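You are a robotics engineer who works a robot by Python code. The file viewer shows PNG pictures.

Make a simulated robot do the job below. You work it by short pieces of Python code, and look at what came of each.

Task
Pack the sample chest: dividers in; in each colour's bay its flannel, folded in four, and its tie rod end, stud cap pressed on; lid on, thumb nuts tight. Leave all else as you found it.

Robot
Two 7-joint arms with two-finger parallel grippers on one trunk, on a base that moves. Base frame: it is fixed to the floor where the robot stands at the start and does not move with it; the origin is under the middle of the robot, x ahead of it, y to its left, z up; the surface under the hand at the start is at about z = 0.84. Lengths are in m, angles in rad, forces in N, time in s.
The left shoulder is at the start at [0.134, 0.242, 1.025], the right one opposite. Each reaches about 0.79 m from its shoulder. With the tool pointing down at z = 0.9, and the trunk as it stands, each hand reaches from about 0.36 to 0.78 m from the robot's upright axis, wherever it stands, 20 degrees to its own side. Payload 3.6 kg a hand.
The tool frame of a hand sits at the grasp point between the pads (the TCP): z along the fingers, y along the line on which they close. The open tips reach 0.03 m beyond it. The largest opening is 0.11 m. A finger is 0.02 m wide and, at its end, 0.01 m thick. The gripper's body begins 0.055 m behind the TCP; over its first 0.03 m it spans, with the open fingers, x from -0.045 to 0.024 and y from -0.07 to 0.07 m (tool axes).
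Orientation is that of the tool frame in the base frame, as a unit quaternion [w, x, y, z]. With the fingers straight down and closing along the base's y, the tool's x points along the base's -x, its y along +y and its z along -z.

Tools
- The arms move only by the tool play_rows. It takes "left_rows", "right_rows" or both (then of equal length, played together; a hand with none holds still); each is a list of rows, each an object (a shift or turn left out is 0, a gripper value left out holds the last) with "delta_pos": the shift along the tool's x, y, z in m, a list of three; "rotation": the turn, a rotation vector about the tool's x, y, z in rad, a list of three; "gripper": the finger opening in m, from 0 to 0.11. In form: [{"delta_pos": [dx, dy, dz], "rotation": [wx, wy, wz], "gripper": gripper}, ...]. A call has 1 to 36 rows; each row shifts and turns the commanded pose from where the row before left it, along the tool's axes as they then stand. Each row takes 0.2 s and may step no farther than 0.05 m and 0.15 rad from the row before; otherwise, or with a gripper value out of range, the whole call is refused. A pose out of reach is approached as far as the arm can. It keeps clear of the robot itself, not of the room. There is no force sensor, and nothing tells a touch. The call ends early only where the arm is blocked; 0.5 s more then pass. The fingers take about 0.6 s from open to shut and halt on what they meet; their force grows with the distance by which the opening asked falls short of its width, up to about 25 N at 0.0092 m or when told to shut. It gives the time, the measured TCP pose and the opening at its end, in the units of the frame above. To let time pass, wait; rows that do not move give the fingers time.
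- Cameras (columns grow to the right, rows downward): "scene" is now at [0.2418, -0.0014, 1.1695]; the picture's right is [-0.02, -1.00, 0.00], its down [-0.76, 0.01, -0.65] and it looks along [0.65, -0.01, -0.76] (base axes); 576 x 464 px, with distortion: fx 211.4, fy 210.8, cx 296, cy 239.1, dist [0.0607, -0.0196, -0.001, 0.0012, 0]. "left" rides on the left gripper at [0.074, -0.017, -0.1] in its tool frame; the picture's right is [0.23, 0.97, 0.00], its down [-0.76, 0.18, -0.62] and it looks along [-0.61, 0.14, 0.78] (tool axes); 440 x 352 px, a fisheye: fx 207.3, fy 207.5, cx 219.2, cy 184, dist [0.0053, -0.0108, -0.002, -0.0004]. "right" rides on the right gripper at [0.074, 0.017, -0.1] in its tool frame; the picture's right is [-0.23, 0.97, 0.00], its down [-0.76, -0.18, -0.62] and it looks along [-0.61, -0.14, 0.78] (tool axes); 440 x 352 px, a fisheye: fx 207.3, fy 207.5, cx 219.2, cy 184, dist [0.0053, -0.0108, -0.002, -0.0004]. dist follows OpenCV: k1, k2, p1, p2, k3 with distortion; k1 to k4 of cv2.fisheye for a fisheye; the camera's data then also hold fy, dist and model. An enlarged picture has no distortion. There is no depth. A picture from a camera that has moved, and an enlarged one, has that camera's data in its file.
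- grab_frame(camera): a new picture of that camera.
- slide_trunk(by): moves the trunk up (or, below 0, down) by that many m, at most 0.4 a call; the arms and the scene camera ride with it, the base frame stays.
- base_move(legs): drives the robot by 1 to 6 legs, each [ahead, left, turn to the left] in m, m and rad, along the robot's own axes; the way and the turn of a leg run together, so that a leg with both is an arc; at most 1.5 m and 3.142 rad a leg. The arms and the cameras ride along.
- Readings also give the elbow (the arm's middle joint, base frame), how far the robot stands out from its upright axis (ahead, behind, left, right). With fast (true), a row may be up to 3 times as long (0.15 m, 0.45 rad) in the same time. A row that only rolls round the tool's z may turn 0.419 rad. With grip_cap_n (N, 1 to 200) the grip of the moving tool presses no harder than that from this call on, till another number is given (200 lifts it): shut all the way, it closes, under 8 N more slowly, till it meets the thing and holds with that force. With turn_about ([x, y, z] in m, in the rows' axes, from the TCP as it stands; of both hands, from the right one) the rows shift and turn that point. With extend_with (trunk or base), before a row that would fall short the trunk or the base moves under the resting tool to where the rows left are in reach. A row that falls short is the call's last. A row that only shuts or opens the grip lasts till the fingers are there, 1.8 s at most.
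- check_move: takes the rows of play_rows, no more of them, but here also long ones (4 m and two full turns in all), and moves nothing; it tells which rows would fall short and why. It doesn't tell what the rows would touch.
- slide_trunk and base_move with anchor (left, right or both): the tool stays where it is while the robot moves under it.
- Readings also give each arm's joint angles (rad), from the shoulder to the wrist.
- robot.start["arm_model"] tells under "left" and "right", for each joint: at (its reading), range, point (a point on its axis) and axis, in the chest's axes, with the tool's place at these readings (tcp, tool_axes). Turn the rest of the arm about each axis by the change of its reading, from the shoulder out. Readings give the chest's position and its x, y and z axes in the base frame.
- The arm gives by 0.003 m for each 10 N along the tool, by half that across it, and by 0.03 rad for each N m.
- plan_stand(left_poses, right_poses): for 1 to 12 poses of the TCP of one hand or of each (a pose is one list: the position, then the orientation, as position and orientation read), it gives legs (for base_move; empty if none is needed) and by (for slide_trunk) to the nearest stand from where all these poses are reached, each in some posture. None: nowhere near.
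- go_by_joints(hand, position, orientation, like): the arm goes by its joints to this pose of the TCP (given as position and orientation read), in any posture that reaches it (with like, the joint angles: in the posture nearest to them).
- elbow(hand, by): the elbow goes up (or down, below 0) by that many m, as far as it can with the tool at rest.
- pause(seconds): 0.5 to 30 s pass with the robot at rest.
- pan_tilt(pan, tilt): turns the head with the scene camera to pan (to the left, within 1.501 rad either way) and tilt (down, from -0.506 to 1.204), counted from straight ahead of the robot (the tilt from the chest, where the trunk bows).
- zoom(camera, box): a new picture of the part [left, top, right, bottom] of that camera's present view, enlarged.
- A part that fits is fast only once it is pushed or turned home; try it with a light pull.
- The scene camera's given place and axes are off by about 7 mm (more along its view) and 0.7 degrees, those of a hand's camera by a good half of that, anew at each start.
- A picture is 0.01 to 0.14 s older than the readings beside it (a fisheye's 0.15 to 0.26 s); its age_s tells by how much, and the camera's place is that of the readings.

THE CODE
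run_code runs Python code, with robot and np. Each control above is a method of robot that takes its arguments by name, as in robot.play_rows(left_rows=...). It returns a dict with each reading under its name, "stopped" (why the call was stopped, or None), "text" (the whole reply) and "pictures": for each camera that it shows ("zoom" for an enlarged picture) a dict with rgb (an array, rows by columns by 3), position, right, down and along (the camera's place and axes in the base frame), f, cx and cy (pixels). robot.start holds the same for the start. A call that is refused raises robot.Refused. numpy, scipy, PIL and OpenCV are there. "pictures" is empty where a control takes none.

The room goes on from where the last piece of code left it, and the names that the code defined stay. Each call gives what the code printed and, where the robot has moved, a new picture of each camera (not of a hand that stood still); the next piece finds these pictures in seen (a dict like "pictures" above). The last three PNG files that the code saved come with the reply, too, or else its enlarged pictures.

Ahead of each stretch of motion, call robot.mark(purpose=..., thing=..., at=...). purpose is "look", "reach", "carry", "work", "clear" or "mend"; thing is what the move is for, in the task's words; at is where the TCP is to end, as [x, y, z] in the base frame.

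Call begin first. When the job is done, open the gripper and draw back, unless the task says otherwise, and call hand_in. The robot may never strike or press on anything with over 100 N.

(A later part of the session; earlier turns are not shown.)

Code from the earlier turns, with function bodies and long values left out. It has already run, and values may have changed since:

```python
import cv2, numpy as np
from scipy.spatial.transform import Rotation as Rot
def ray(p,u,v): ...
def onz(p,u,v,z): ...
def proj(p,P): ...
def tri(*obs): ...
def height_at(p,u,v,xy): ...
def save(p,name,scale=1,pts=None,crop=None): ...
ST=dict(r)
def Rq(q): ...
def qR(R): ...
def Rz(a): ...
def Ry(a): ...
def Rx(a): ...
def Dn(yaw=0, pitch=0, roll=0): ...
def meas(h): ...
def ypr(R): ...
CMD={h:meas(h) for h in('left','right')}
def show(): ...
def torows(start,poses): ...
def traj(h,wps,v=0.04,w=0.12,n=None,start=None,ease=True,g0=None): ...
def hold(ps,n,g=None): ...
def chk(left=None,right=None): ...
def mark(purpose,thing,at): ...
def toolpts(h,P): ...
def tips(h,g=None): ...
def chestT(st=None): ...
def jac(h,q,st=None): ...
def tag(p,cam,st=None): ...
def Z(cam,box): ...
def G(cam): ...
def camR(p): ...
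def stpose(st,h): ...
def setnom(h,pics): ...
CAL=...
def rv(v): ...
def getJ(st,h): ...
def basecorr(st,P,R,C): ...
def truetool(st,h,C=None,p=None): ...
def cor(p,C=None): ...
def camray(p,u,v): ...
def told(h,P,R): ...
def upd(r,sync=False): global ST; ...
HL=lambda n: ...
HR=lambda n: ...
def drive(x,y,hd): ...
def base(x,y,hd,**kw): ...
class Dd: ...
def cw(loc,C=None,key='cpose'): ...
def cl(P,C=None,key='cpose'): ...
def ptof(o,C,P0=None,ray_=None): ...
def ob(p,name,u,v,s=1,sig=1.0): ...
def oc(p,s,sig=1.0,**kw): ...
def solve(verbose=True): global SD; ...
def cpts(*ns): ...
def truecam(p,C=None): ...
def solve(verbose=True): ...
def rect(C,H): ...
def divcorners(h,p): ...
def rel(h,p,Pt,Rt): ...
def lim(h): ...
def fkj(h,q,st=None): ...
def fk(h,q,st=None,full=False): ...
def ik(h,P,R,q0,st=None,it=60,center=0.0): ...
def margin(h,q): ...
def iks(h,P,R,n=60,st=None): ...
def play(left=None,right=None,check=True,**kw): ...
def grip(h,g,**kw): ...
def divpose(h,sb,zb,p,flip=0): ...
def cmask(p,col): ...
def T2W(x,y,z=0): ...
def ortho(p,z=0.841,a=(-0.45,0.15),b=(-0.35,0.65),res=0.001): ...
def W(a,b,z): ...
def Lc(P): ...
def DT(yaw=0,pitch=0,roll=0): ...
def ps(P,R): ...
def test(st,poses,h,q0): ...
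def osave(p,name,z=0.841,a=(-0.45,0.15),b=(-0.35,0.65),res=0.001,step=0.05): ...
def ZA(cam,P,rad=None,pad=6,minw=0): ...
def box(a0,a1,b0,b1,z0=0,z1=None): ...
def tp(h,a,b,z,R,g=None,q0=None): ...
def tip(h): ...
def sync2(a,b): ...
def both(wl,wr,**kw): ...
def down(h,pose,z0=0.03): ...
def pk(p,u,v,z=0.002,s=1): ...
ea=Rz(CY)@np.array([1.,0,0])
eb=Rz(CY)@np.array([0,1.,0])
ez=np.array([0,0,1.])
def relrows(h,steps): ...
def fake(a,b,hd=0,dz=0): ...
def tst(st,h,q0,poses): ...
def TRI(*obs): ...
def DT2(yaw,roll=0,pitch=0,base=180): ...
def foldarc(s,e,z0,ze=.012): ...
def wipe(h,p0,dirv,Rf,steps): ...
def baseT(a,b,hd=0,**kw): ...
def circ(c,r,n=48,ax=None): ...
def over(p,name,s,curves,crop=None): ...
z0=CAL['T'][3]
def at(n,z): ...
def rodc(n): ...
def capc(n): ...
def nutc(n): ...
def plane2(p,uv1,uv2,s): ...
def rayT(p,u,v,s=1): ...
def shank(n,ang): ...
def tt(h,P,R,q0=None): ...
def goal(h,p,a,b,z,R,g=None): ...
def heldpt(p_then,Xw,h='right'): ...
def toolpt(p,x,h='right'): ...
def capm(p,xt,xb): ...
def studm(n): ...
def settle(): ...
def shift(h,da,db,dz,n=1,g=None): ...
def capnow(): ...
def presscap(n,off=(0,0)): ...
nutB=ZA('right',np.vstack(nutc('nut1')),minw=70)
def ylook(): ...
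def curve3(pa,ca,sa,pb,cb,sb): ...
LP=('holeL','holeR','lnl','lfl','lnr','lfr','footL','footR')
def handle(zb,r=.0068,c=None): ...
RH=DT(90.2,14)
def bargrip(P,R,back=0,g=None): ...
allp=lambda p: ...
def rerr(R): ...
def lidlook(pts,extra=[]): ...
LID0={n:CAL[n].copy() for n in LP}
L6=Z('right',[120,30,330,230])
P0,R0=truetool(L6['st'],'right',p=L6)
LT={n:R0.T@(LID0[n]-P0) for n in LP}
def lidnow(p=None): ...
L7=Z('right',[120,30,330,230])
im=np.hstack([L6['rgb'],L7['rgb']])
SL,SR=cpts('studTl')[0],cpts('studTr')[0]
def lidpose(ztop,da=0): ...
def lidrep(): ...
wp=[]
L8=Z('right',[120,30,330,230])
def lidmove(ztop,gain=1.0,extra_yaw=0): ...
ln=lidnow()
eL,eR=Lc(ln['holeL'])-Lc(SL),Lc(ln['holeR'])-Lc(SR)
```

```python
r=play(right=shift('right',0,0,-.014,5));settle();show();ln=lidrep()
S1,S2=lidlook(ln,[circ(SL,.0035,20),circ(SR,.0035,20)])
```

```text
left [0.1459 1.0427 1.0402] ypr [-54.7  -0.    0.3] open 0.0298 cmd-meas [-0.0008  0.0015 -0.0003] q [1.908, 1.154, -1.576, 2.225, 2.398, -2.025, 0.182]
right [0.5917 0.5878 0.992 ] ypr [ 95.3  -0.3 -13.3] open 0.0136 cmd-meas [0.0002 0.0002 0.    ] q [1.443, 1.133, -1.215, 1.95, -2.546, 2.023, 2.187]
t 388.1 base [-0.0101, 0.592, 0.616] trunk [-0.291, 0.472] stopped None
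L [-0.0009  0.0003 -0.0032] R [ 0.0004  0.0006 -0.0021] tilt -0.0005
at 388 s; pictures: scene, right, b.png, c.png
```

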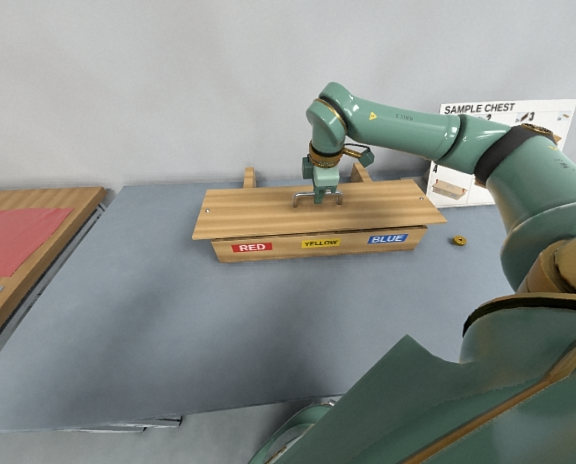

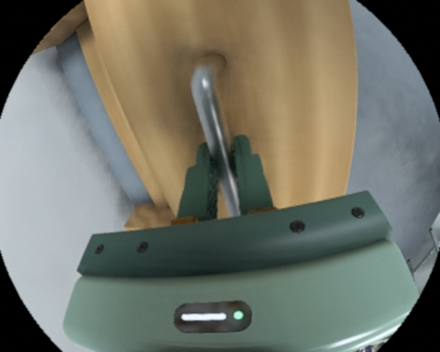

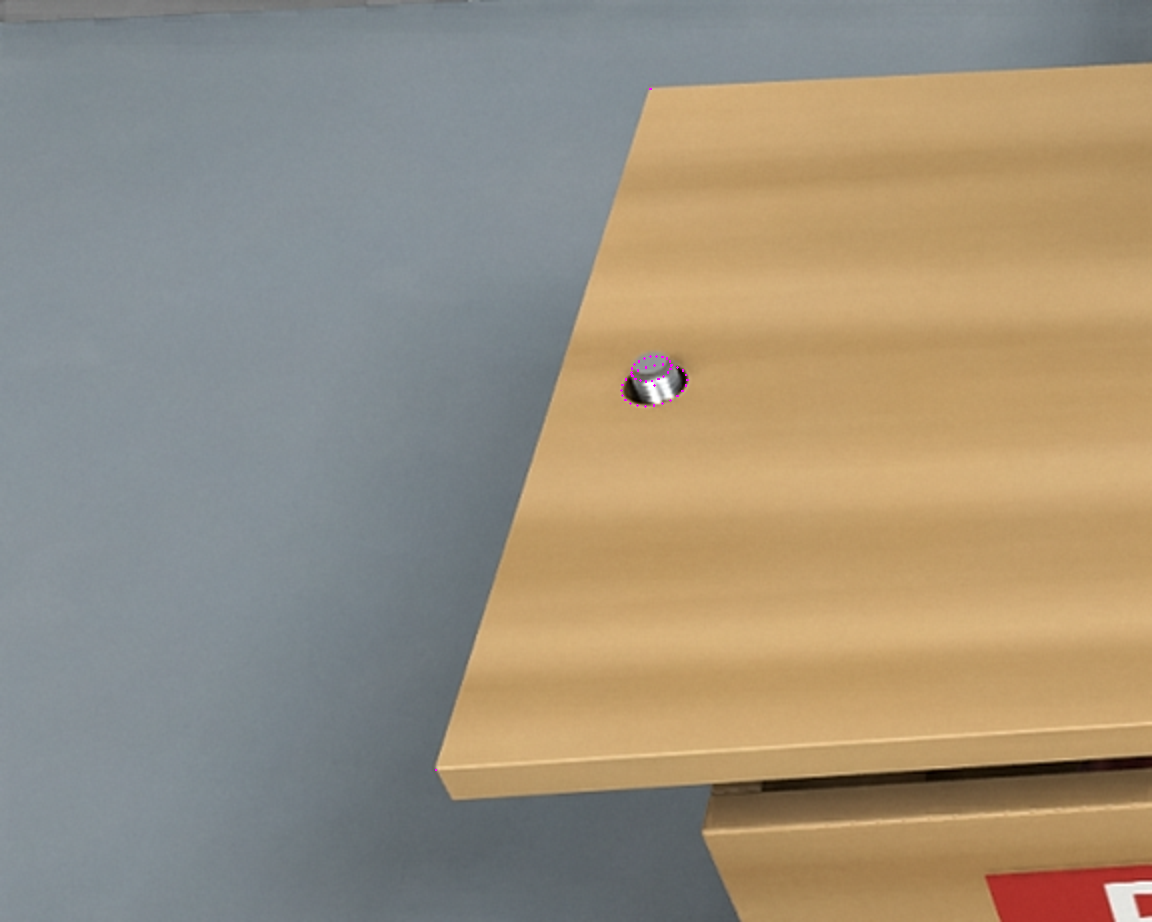

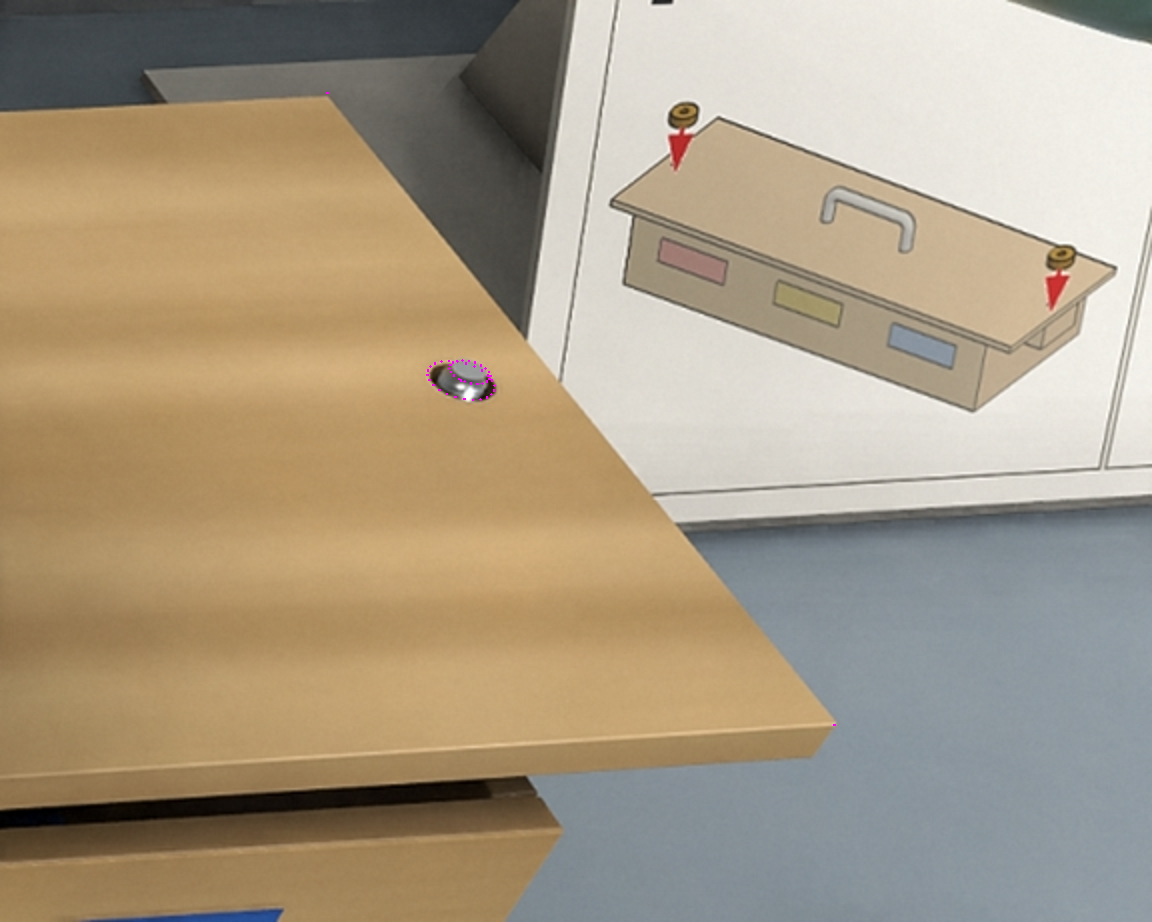

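```python
mark('work','lid',list(W(0,0,.131)))
r=play(right=shift('right',0,0,-.0175,5));settle();show();ln=lidrep();print(Lc(ln['holeL']),Lc(ln['holeR']))
S1,S2=lidlook(ln,[circ(SL,.0035,20),circ(SR,.0035,20)])
```

```text
left [0.1453 1.0425 1.0403] ypr [-54.7  -0.    0.3] open 0.0298 cmd-meas [-0.0002  0.0017 -0.0004] q [1.906, 1.154, -1.576, 2.225, 2.396, -2.025, 0.182]
right [0.592  0.5871 0.9792] ypr [ 95.3  -0.2 -13.6] open 0.0136 cmd-meas [-0.0001  0.0009 -0.0047] q [1.407, 1.134, -1.213, 1.948, -2.553, 1.983, 2.208]
t 389.8 base [-0.0101, 0.592, 0.614] trunk [-0.291, 0.472] stopped None
L [-0.0004 -0.0004 -0.0157] R [ 0.0009 -0.0001 -0.0152] tilt 0.0004
[-0.0006  0.2869  0.096 ] [ 0.0003 -0.2891  0.0965]
at 390 s; pictures: scene, right, b.png, c.png
```

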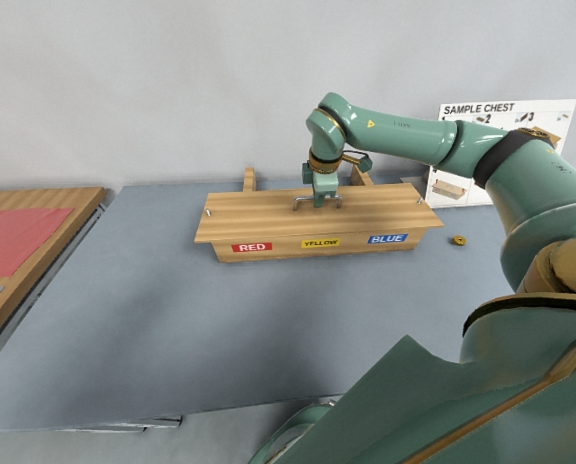

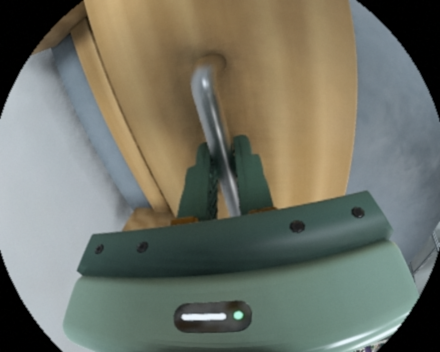

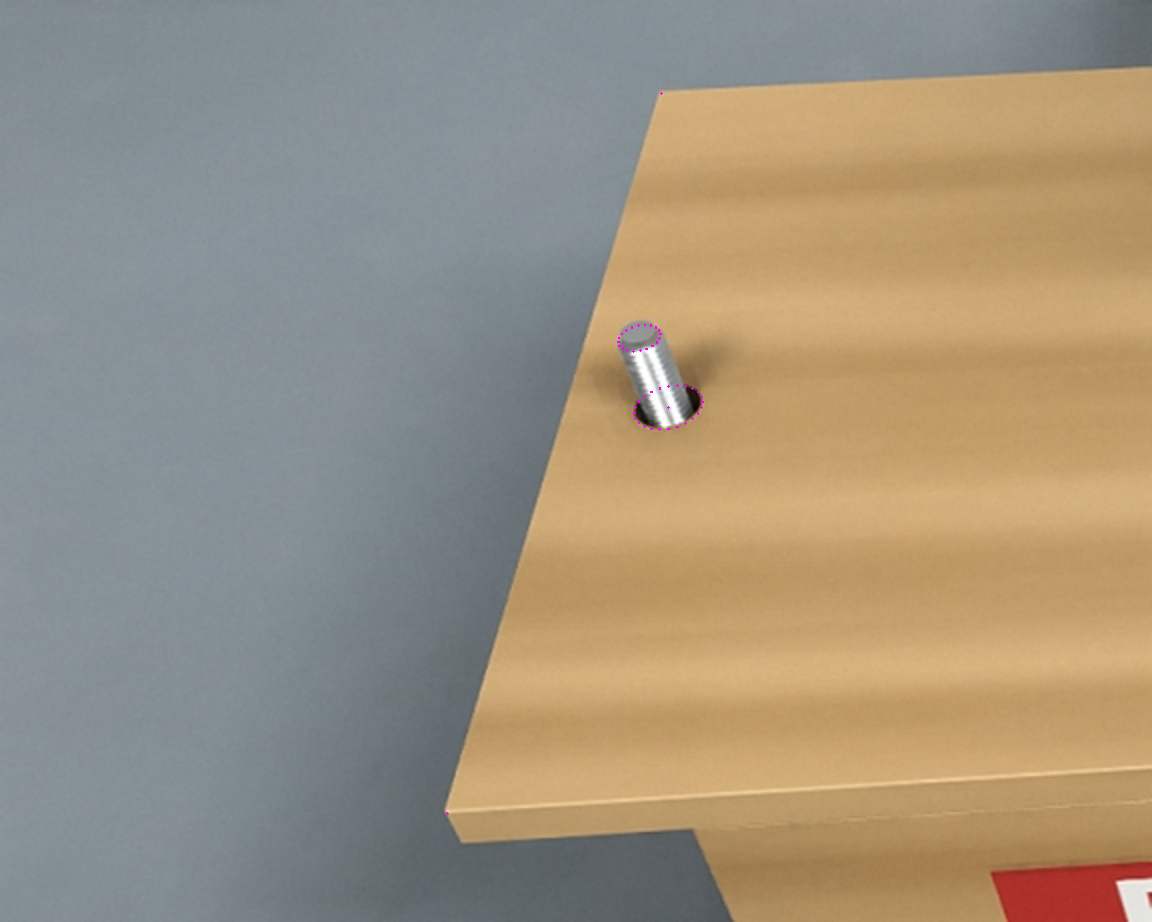

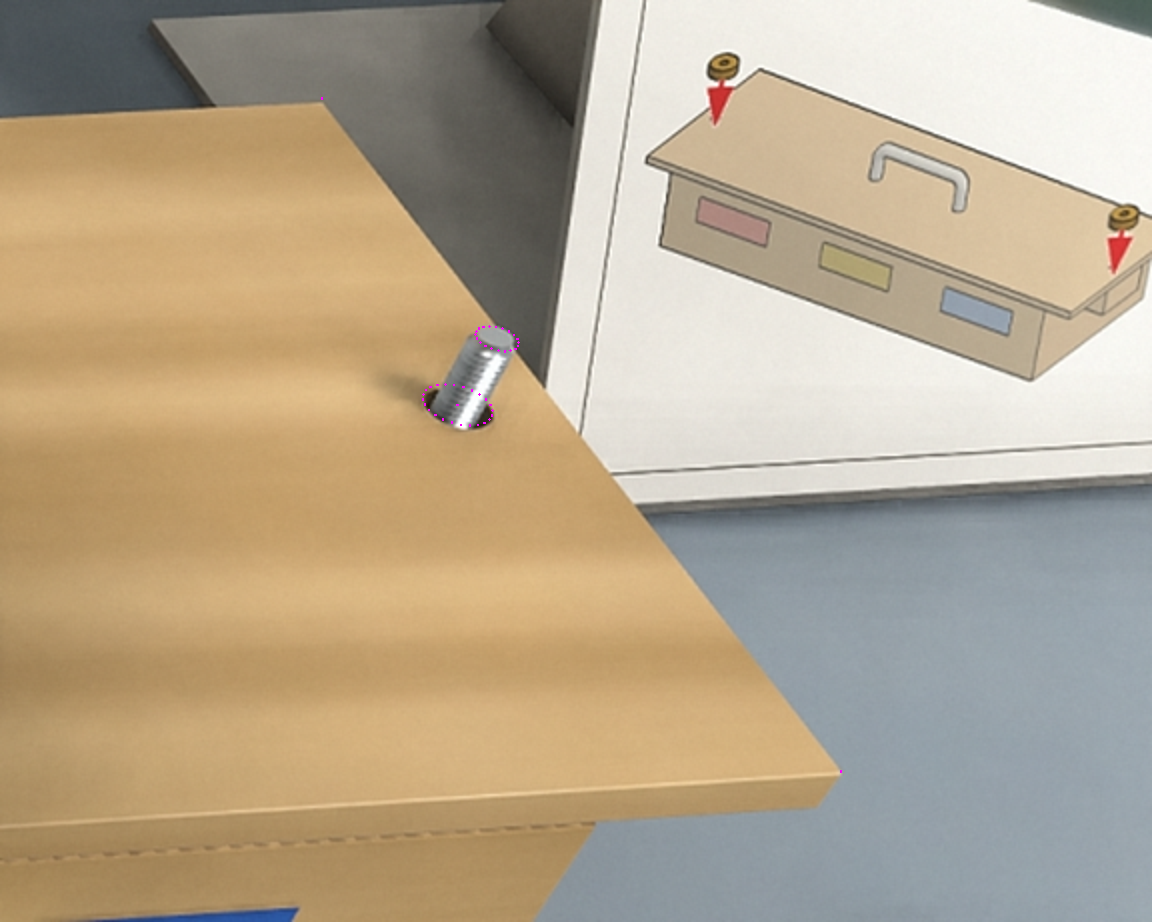

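```python
mark('clear','lid',list(W(0,-.01,.19)))
t=shift('right',0,0,.0042,1);t+=[(t[-1][0],t[-1][1],g) for g in(.028,.04,.04)]
r=play(right=t)
RN=DT(180,8)
n2=Lc(CAL['nut2'])
wp=[tp('right',-.004,0,.152,RH,.04),tp('right',.02,-.07,.168,DT(112,12),.05),tp('right',.11,-.24,.155,DT(168,9),.07),tp('right',.146,-.289,.115,RN,.076)]
t=traj('right',wp,v=.035,w=.135)
chk(None,t+[tp('right',.155,-.293,.06,RN),tp('right',.161,-.293,.006,RN)])
mark('reach','thumb nut',list(W(n2[0],-.293,.036)))
r=play(right=t);settle();show();print(tip('right'))
N1=ZA('right',np.vstack(nutc('nut2')),minw=80);over(N1,'a.png',2,nutc('nut2'))
N2=G('right');save(N2,'b.png',2.4)
N3=Z('scene',[335,150,455,246]);save(N3,'c.png',1.8)
```

```text
every row is in reach
left [0.1456 1.0426 1.0404] ypr [-54.7  -0.    0.3] open 0.0298 cmd-meas [-0.0005  0.0016 -0.0005] q [1.908, 1.154, -1.576, 2.225, 2.398, -2.025, 0.182]
right [0.7616 0.3122 0.9816] ypr [-174.3   -7.4    0.4] open 0.0756 cmd-meas [0.0009 0.0012 0.0004] q [1.539, 1.293, -1.306, 0.942, -2.246, 1.785, -0.394]
t 395.1 base [-0.0101, 0.592, 0.616] trunk [-0.291, 0.472] stopped None
[ 0.1449 -0.29    0.1146]
at 395 s; pictures: scene, right, a.png, b.png, c.png
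```

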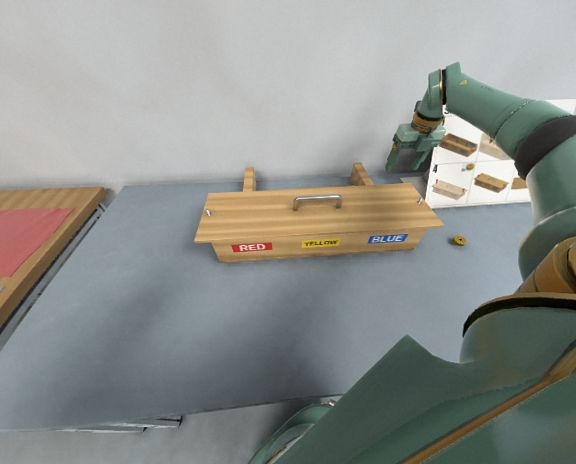

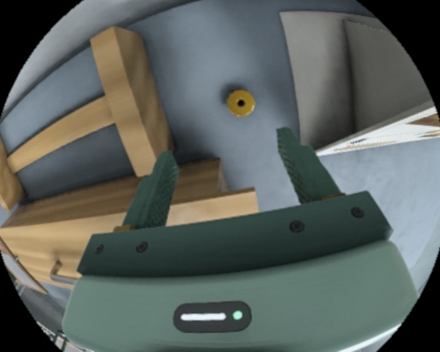

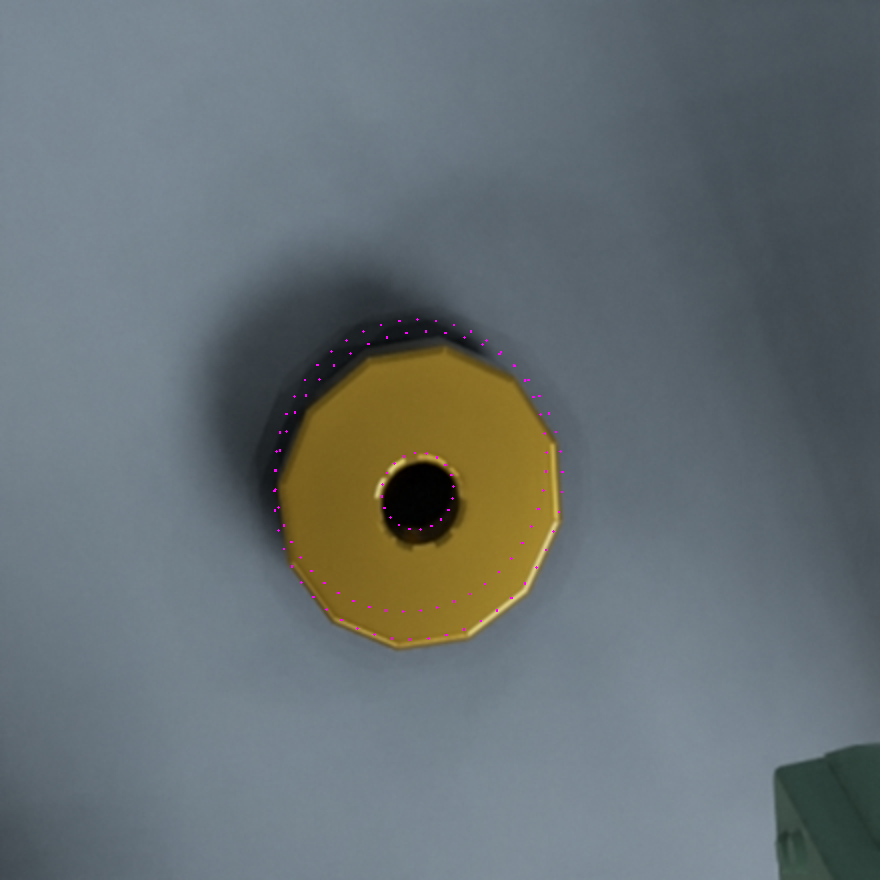

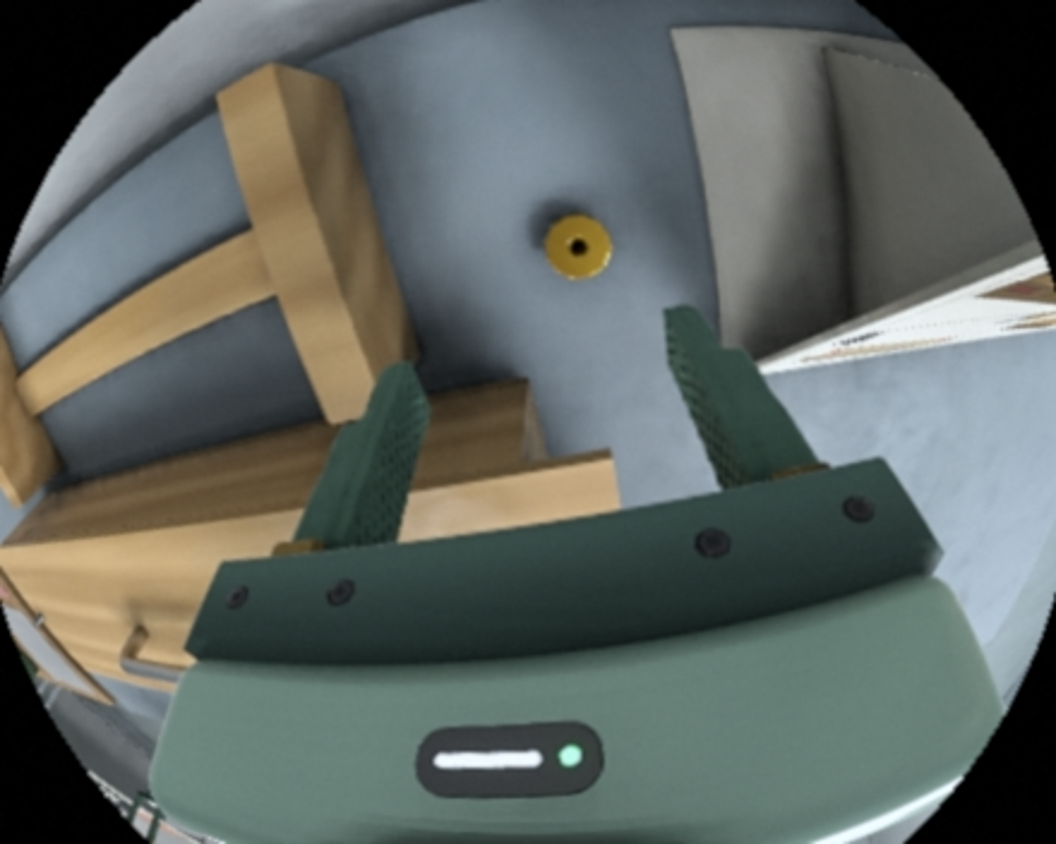

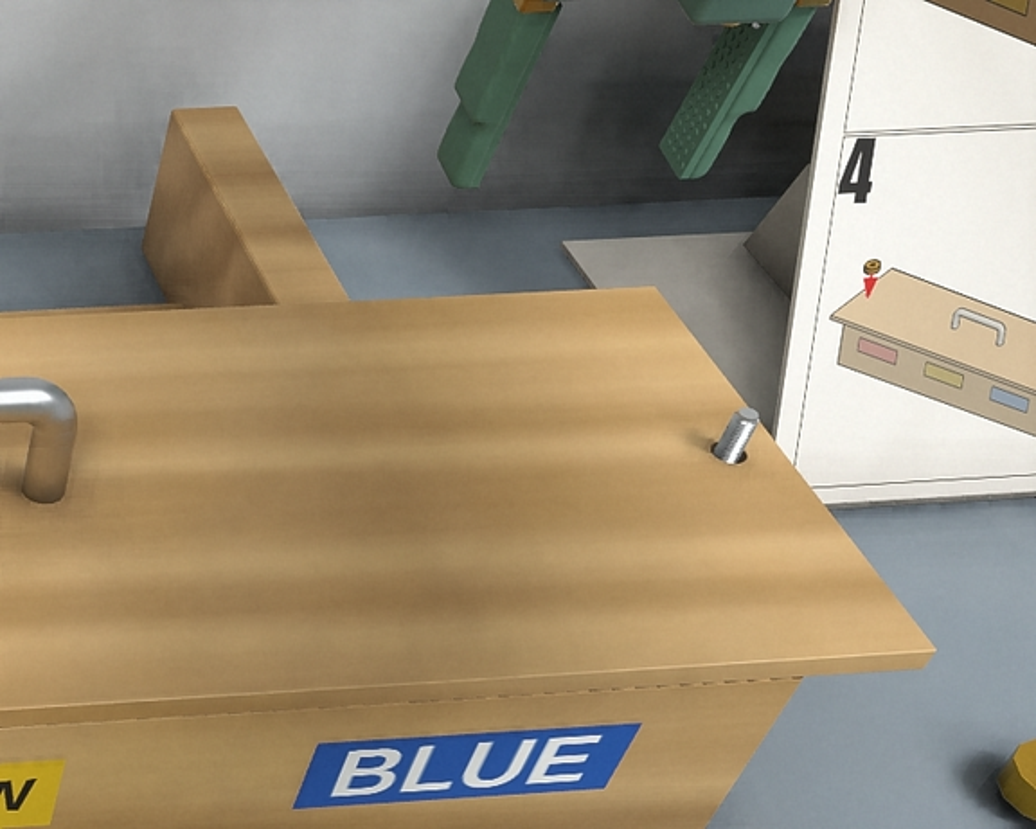

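```python
ob(N1,'nut2',421,502,2);ob(nutB,'nut1',468,510,2);solve(False);print(Lc(CAL['nut2']),SD['nut2'],Lc(CAL['nut1']))
print('support',pk(N2,345,90,0,2.4),pk(N2,423,355,0,2.4),TRI((N2,275,64,2.4),(N3,238,106,1.8)))
print('lid corner',pk(N2,610,451,.096,2.4),'plate',pk(N2,671,29,.004,2.4),pk(N2,718,330,.004,2.4))
o,d=rayT(N2,900,310,2.4)
o2,n2_=plane2(N3,(776,440),(838,0),1.8);X=o+d*((o2-o)@n2_)/(d@n2_);print('sheet edge',X)
o,d=rayT(N2,1020,255,2.4);X=o+d*((o2-o)@n2_)/(d@n2_);print('sheet edge',X)
# nut flats
V=[pk(N1,u,v,.016,2) for u,v in((447,346),(515,378),(556,443),(561,520),(528,592),(469,638),(398,649),(333,622),(291,562),(279,485),(307,410),(367,356))]
c=np.mean(V,0);print(c,[round(float(np.degrees(np.arctan2(v[1]-c[1],v[0]-c[0]))),1) for v in V],np.mean([np.linalg.norm(v-c) for v in V]))
```

```text
chi2 141.3 nobs 333 bad []
[ 0.1607 -0.3114  0.0163] [0.0011 0.0011 0.0011] [-0.0794 -0.4048  0.0163]
support [ 0.2721 -0.2168  0.    ] [ 0.119  -0.2162  0.    ] (array([ 0.2769, -0.2147,  0.0695]), [0.0008, 0.0008])
lid corner [ 0.0974 -0.3065  0.096 ] plate [ 0.2641 -0.3796  0.004 ] [ 0.1025 -0.3783  0.004 ]
sheet edge [ 0.1614 -0.3794  0.1597]
sheet edge [ 0.1837 -0.3798  0.1964]
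[ 0.1605 -0.3113  0.016 ] [-19.9, -49.6, -79.6, -109.1, -139.4, -169.2, 160.9, 131.2, 101.0, 70.7, 41.0, 11.2] 0.015924697608206303
at 395 s; pictures: none, as the robot has not moved
```

```python
RN=DT(178,7)
gn=tp('right',.1625,-.296,.0055,RN,.072)
t=traj('right',[tp('right',.153,-.293,.075,RN,.072),tp('right',.160,-.2955,.035,RN,.072)],v=.025,ease=False)+[(gn[0]+ez*z-ea*z*.08,gn[1],.072) for z in(.014,.004,0)]
c=chk(None,t)
r=play(right=t);settle();show();print(tip('right'))
N4=Z('right',[130,70,330,230]);save(N4,'a.png',1.8);N3=Z('scene',[345,130,465,226]);save(N3,'c.png',1.6)
```

```text
every row is in reach
left [0.1456 1.0427 1.0404] ypr [-54.7  -0.    0.3] open 0.0298 cmd-meas [-0.0005  0.0015 -0.0005] q [1.908, 1.154, -1.576, 2.225, 2.398, -2.025, 0.182]
right [0.7783 0.307  0.873 ] ypr [-176.4   -6.6    0.1] open 0.0716 cmd-meas [0.0016 0.0009 0.0001] q [1.316, 1.091, -1.253, 0.565, -2.068, 1.508, -0.435]
t 397.3 base [-0.0101, 0.592, 0.616] trunk [-0.291, 0.472] stopped None
[ 0.1609 -0.2967  0.0055]
at 397 s; pictures: scene, right, a.png, c.png
```

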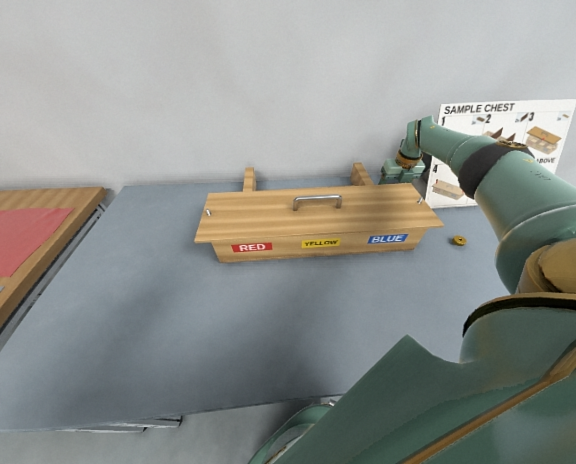

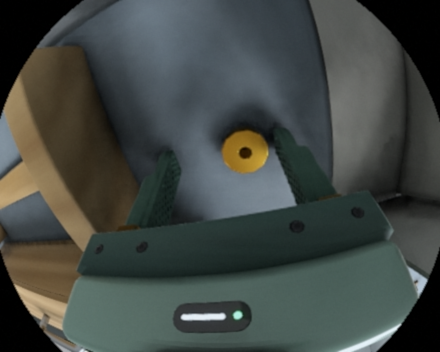

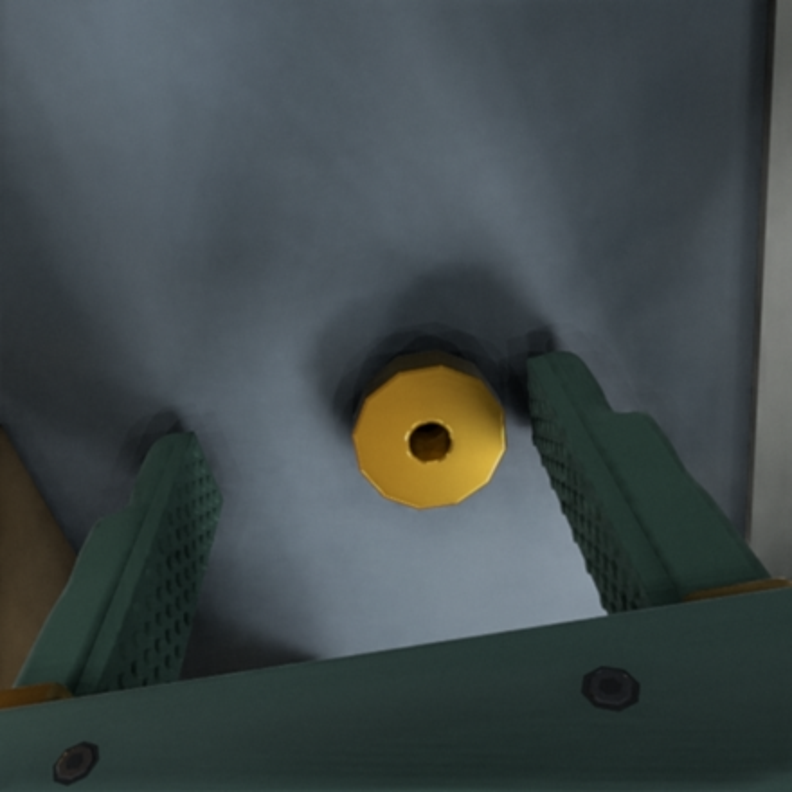

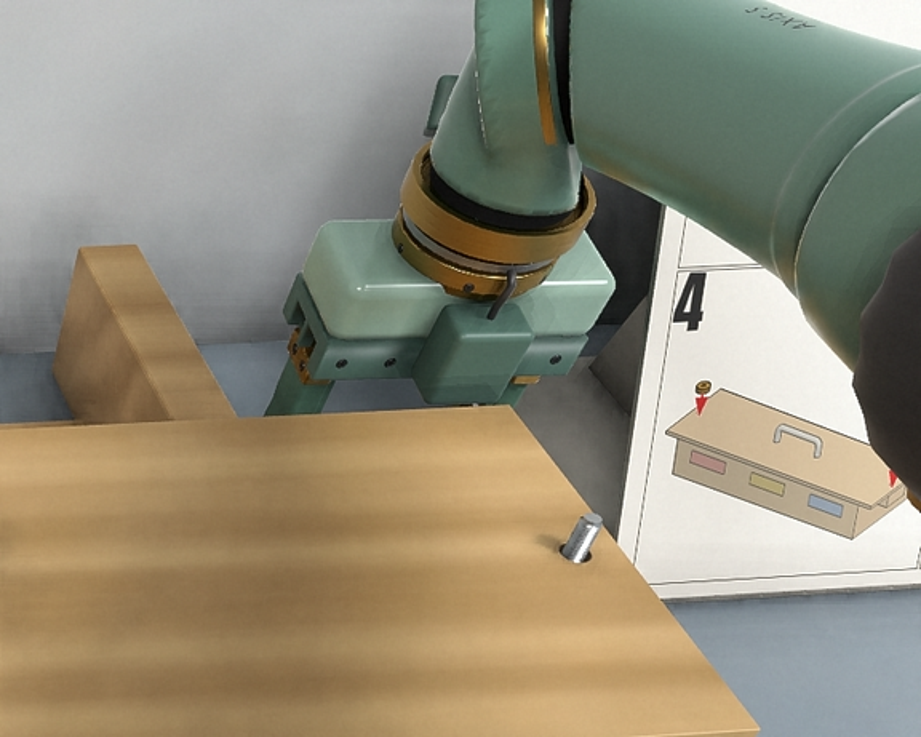

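```python
mark('carry','thumb nut',list(W(0,-.289,.135)))
r=play(right=[(gn[0],gn[1],g) for g in(.06,.048,.037,.026,0,0)],check=False);settle();show();print(tip('right'))
N5=Z('right',[175,100,275,200]);save(N5,'a.png',2)
```

```text
left [0.1454 1.0427 1.0404] ypr [-54.7  -0.    0.3] open 0.0298 cmd-meas [-0.0003  0.0015 -0.0005] q [1.908, 1.154, -1.576, 2.225, 2.398, -2.025, 0.182]
right [0.7794 0.307  0.873 ] ypr [-176.4   -6.5    0.1] open 0.0307 cmd-meas [0.0005 0.0009 0.0001] q [1.325, 1.077, -1.257, 0.538, -2.072, 1.513, -0.45]
t 400.4 base [-0.0101, 0.592, 0.616] trunk [-0.291, 0.472] stopped None
[ 0.1619 -0.2968  0.0054]
at 400 s; pictures: scene, right, a.png
```

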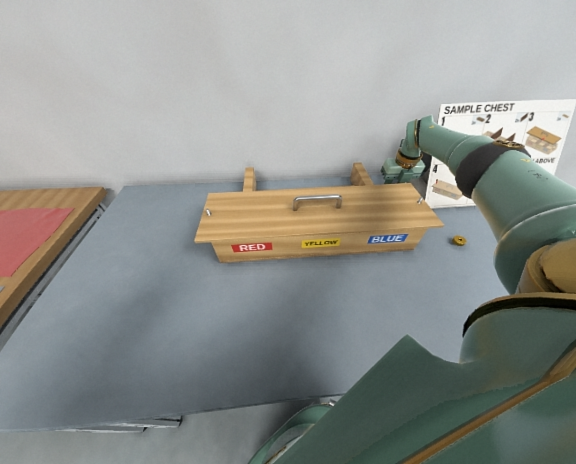

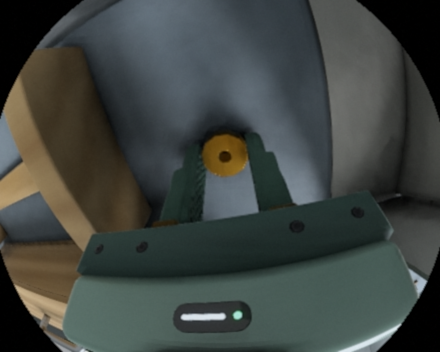

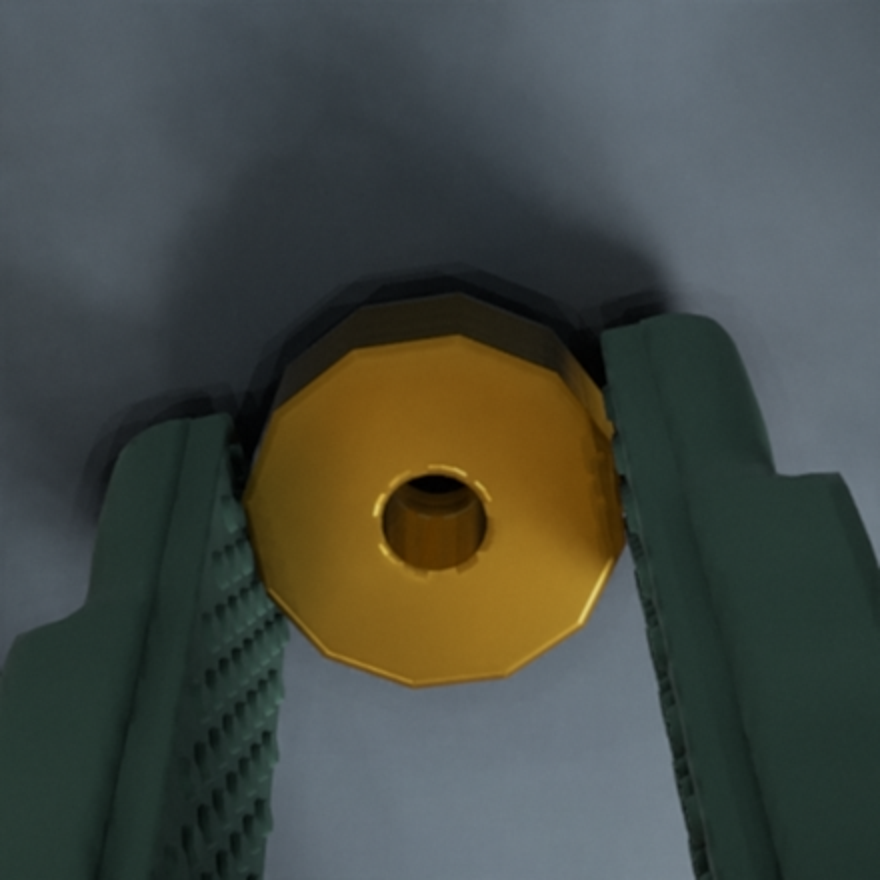

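```python
Xn=onz(cor(N5),(435+.5)/2-.5,(522+.5)/2-.5,z0+.0163);print(Lc(Xn))
Pn,Rn0=truetool(N5['st'],'right',p=N5);nt=Rn0.T@(Xn-Pn);nb=Rn0.T@(Xn-ez*.0158-Pn);print(nt,nb)
def nutpose(X,th,g=None,q0=None):
    """nut's bottom centre at world X, hand turned by th degrees about the vertical"""
    R=Rz(th)@Rn0;P,R_=tt('right',np.array(X)-R@nb,R,q0);return (P,R_,g)
def nutnow():
    P,R=truetool(ST,'right');return Lc(P+R@nb),np.degrees(np.arccos(np.clip((R@(nt-nb))[2]/np.linalg.norm(nt-nb),-1,1)))
X0=Lc(Xn);q_=np.array(ST['right_joint angles'])
def qs(th): q=q_.copy();q[:6]=[1.55,1.55,-1.4,1.7,-2.2,1.9];q[6]=-.1-np.radians(th);return q
sr=Lc(SR)
for TH in(130,140,150):
    wp=[nutpose(W(X0[0],X0[1]+.002,.03),0),nutpose(W(.15,-.29,.11),3),nutpose(W(.10,-.283,.138),.3*TH,q0=qs(.3*TH)),nutpose(W(.03,-.286,.136),.8*TH,q0=qs(.8*TH)),nutpose(W(sr[0],sr[1]+.0005,.1185),TH,q0=qs(TH))]
    t=traj('right',wp,v=.032,w=.14);print(TH,len(t));chk(None,t)
```

```text
[ 0.1615 -0.2971  0.0163]
[0.0014 0.0001 0.0192] [-0.0005  0.0001  0.0349]
130 21
every row is in reach
140 22
every row is in reach
150 23
every row is in reach
at 400 s; pictures: scene
```

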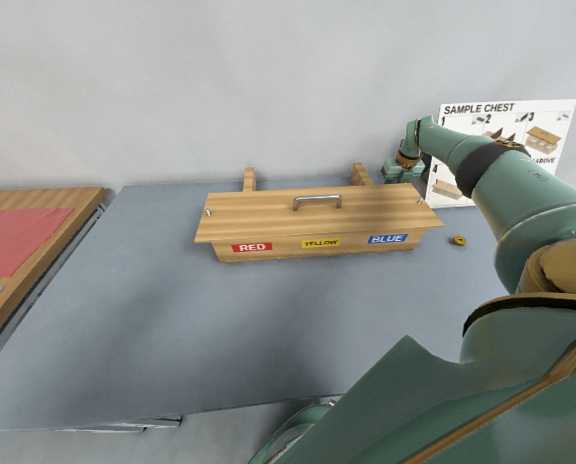

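```python
TH=140
wp=[nutpose(W(X0[0],X0[1]+.002,.03),0),nutpose(W(.15,-.29,.11),3),nutpose(W(.10,-.283,.138),.3*TH,q0=qs(.3*TH)),nutpose(W(.03,-.286,.136),.8*TH,q0=qs(.8*TH)),nutpose(W(sr[0],sr[1]+.0005,.1185),TH,q0=qs(TH))]
r=play(right=traj('right',wp,v=.032,w=.14));settle();show();print(nutnow(),sr,ST['right joints allow a turn about the tool\'s z of'] if 'right joints allow a turn about the tool\'s z of' in ST else '')
def nutm(p):
    T_,B_=toolpt(p,nt),toolpt(p,nb);ax=T_-B_;return [circ(T_,.0157,60,ax),circ(T_,.0043,24,ax),circ(B_+ax*.24,.0157,60,ax),circ(B_,.0043,16,ax)]
def studc(S): return [circ(S,.0033,20),circ(S-ez*.0157,.004,20),circ(S-ez*.0157,.0058,30)]
def nutlook(S):
    A=Z('right',[175,90,275,190]);B=ZA('scene',[S+ez*.03,S-ez*.02],minw=60)
    over(A,'a.png',2,nutm(A)+studc(S));over(B,'b.png',1.8,nutm(B)+studc(S));return A,B
A,B=nutlook(SR)
```

```text
left [0.1455 1.0426 1.0405] ypr [-54.7  -0.    0.3] open 0.0298 cmd-meas [-0.0004  0.0016 -0.0006] q [1.932, 1.155, -1.592, 2.227, 2.407, -2.023, 0.182]
right [0.622  0.2975 0.9885] ypr [-36.6  -7.1  -0.7] open 0.0307 cmd-meas [0.001  0.0013 0.0014] q [1.552, 1.67, -1.398, 1.51, -2.108, 2.002, -2.704]
t 405.7 base [-0.0101, 0.592, 0.616] trunk [-0.291, 0.472] stopped None
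(array([-0.0017, -0.2895,  0.1171]), np.float64(0.177105235946834)) [-0.0006 -0.289   0.1117] [5.76, -0.175]
at 406 s; pictures: scene, right, a.png, b.png
```

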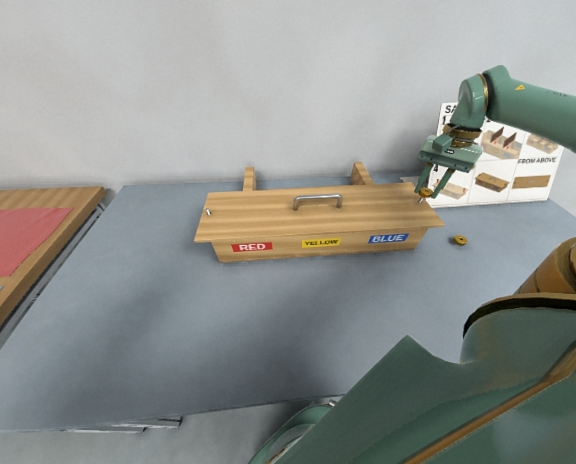

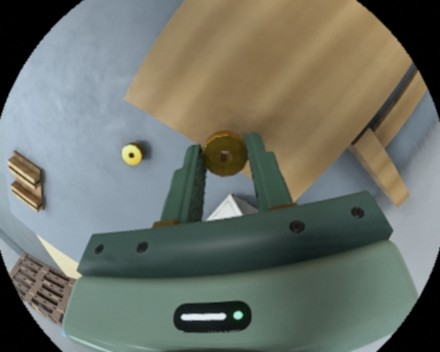

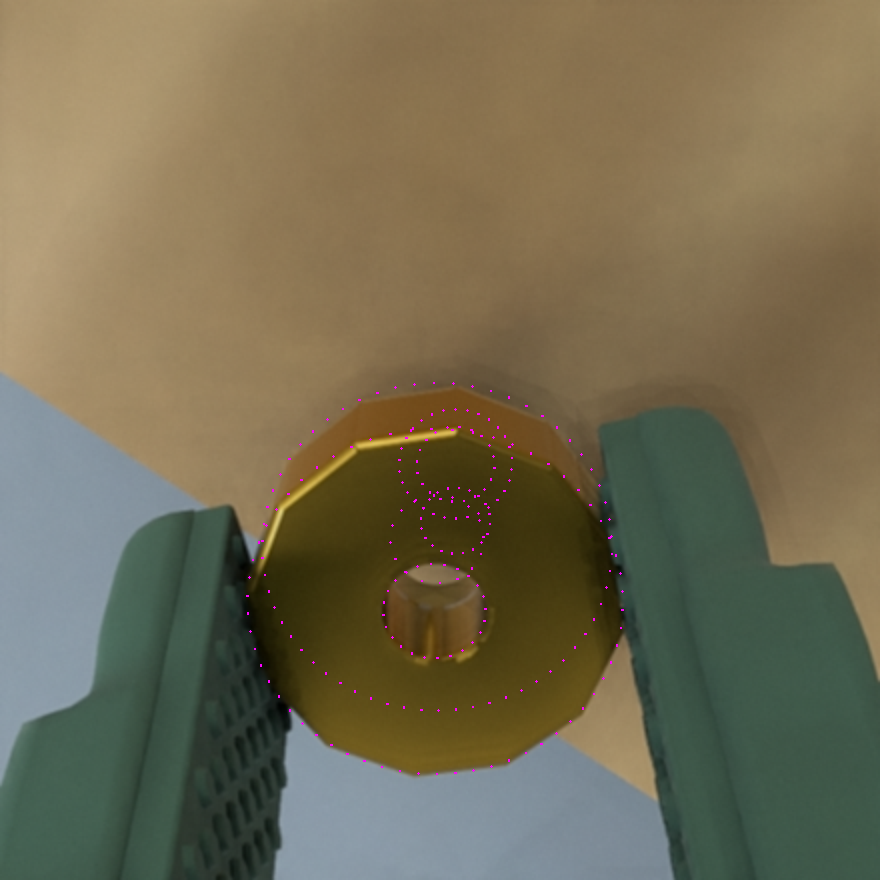

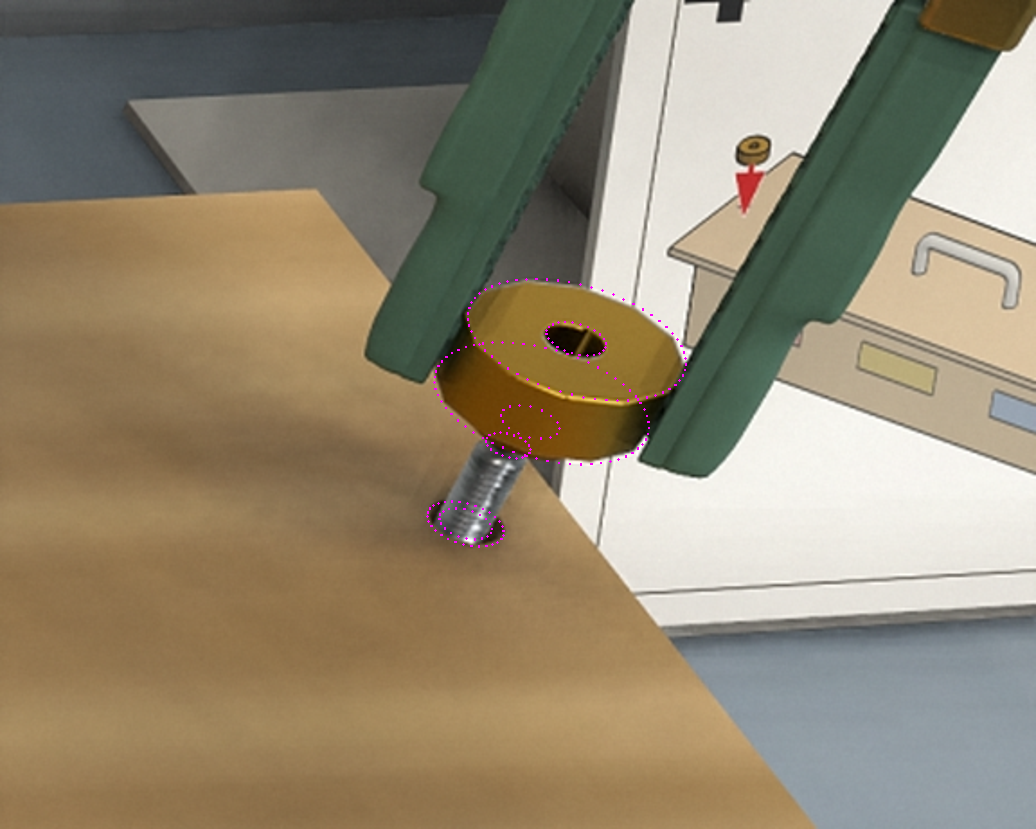

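```python
mark('work','thumb nut',list(W(0,-.289,.132)))
def lagz(): return round(float((CMD['right'][0]-meas('right')[0])[2]),4)
tg=Lc(SR)+[.0001,.0002,0]
e=tg-nutnow()[0];r=play(right=shift('right',e[0],e[1],-.0035,2));print(nutnow()[0]-tg,lagz())
e=tg-nutnow()[0];P,R=CMD['right'];P=P+(e[0]*ea+e[1]*eb)*.6
r=play(right=[(P-ez*z,R,None) for z in(.002,.0045,.007)]);settle();print(nutnow()[0]-tg,lagz())
A,B=nutlook(SR)
```

```text
[-0.0005 -0.0002  0.0021] 0.0012
[ 0.     -0.     -0.0049] 0.0012
at 408 s; pictures: scene, right, a.png, b.png
```

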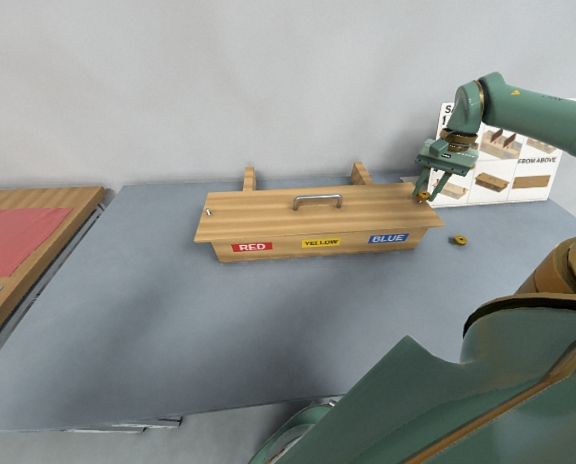

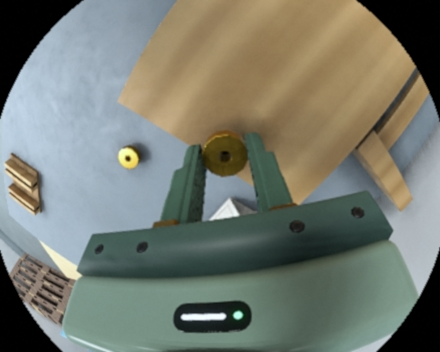

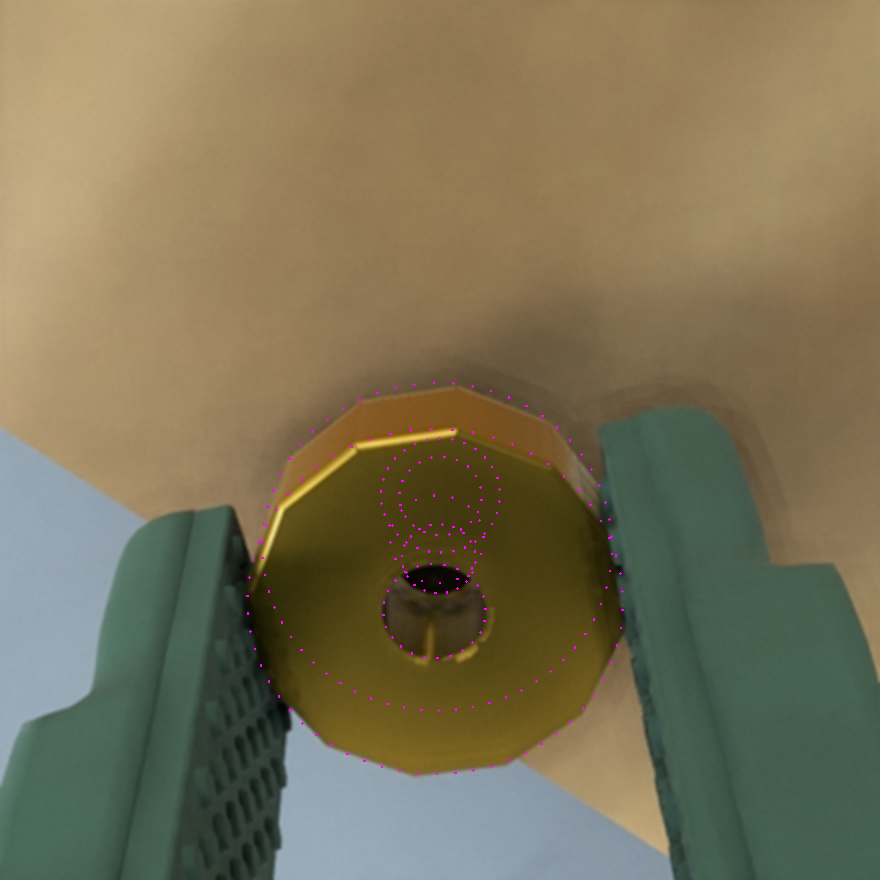

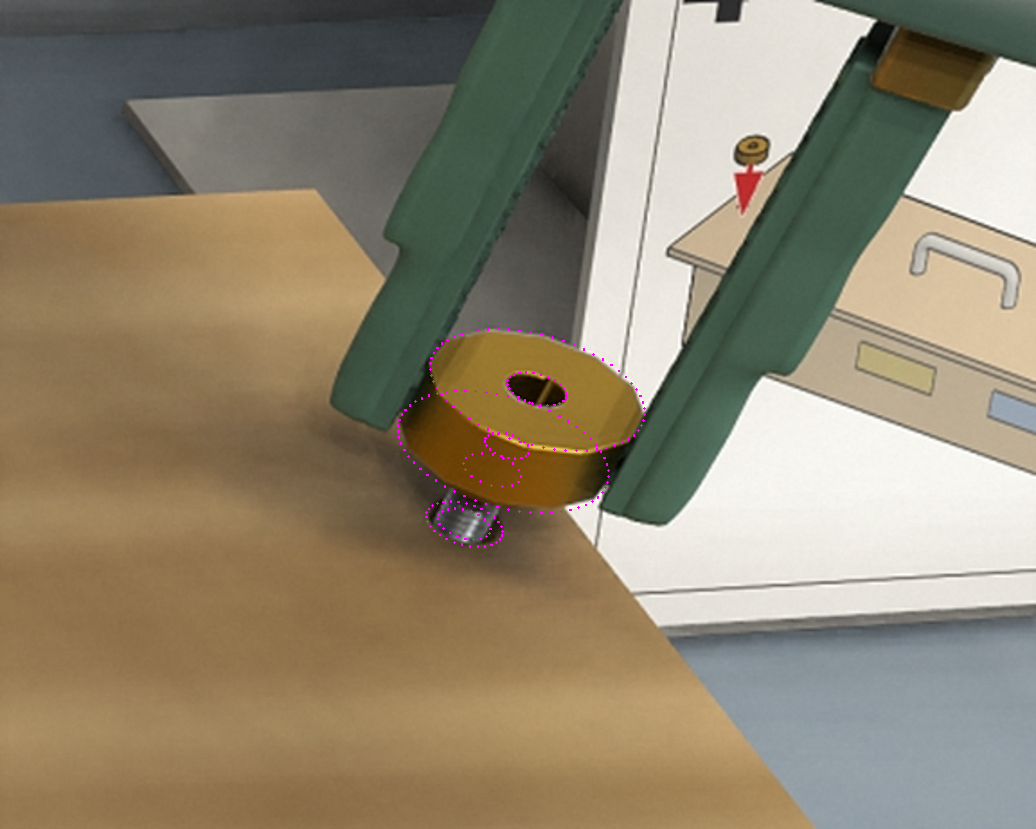

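```python
for i in range(4):
    r=play(right=shift('right',0,0,-.003,1));print(nutnow()[0]-tg,lagz())
    if lagz()<0.0002: break
settle();A,B=nutlook(SR)
```

```text
[ 0.0001  0.0003 -0.0079] 0.0012
[ 0.0002  0.0003 -0.0101] 0.0004
[ 0.0003  0.0003 -0.0101] -0.0026
at 410 s; pictures: scene, right, a.png, b.png
```

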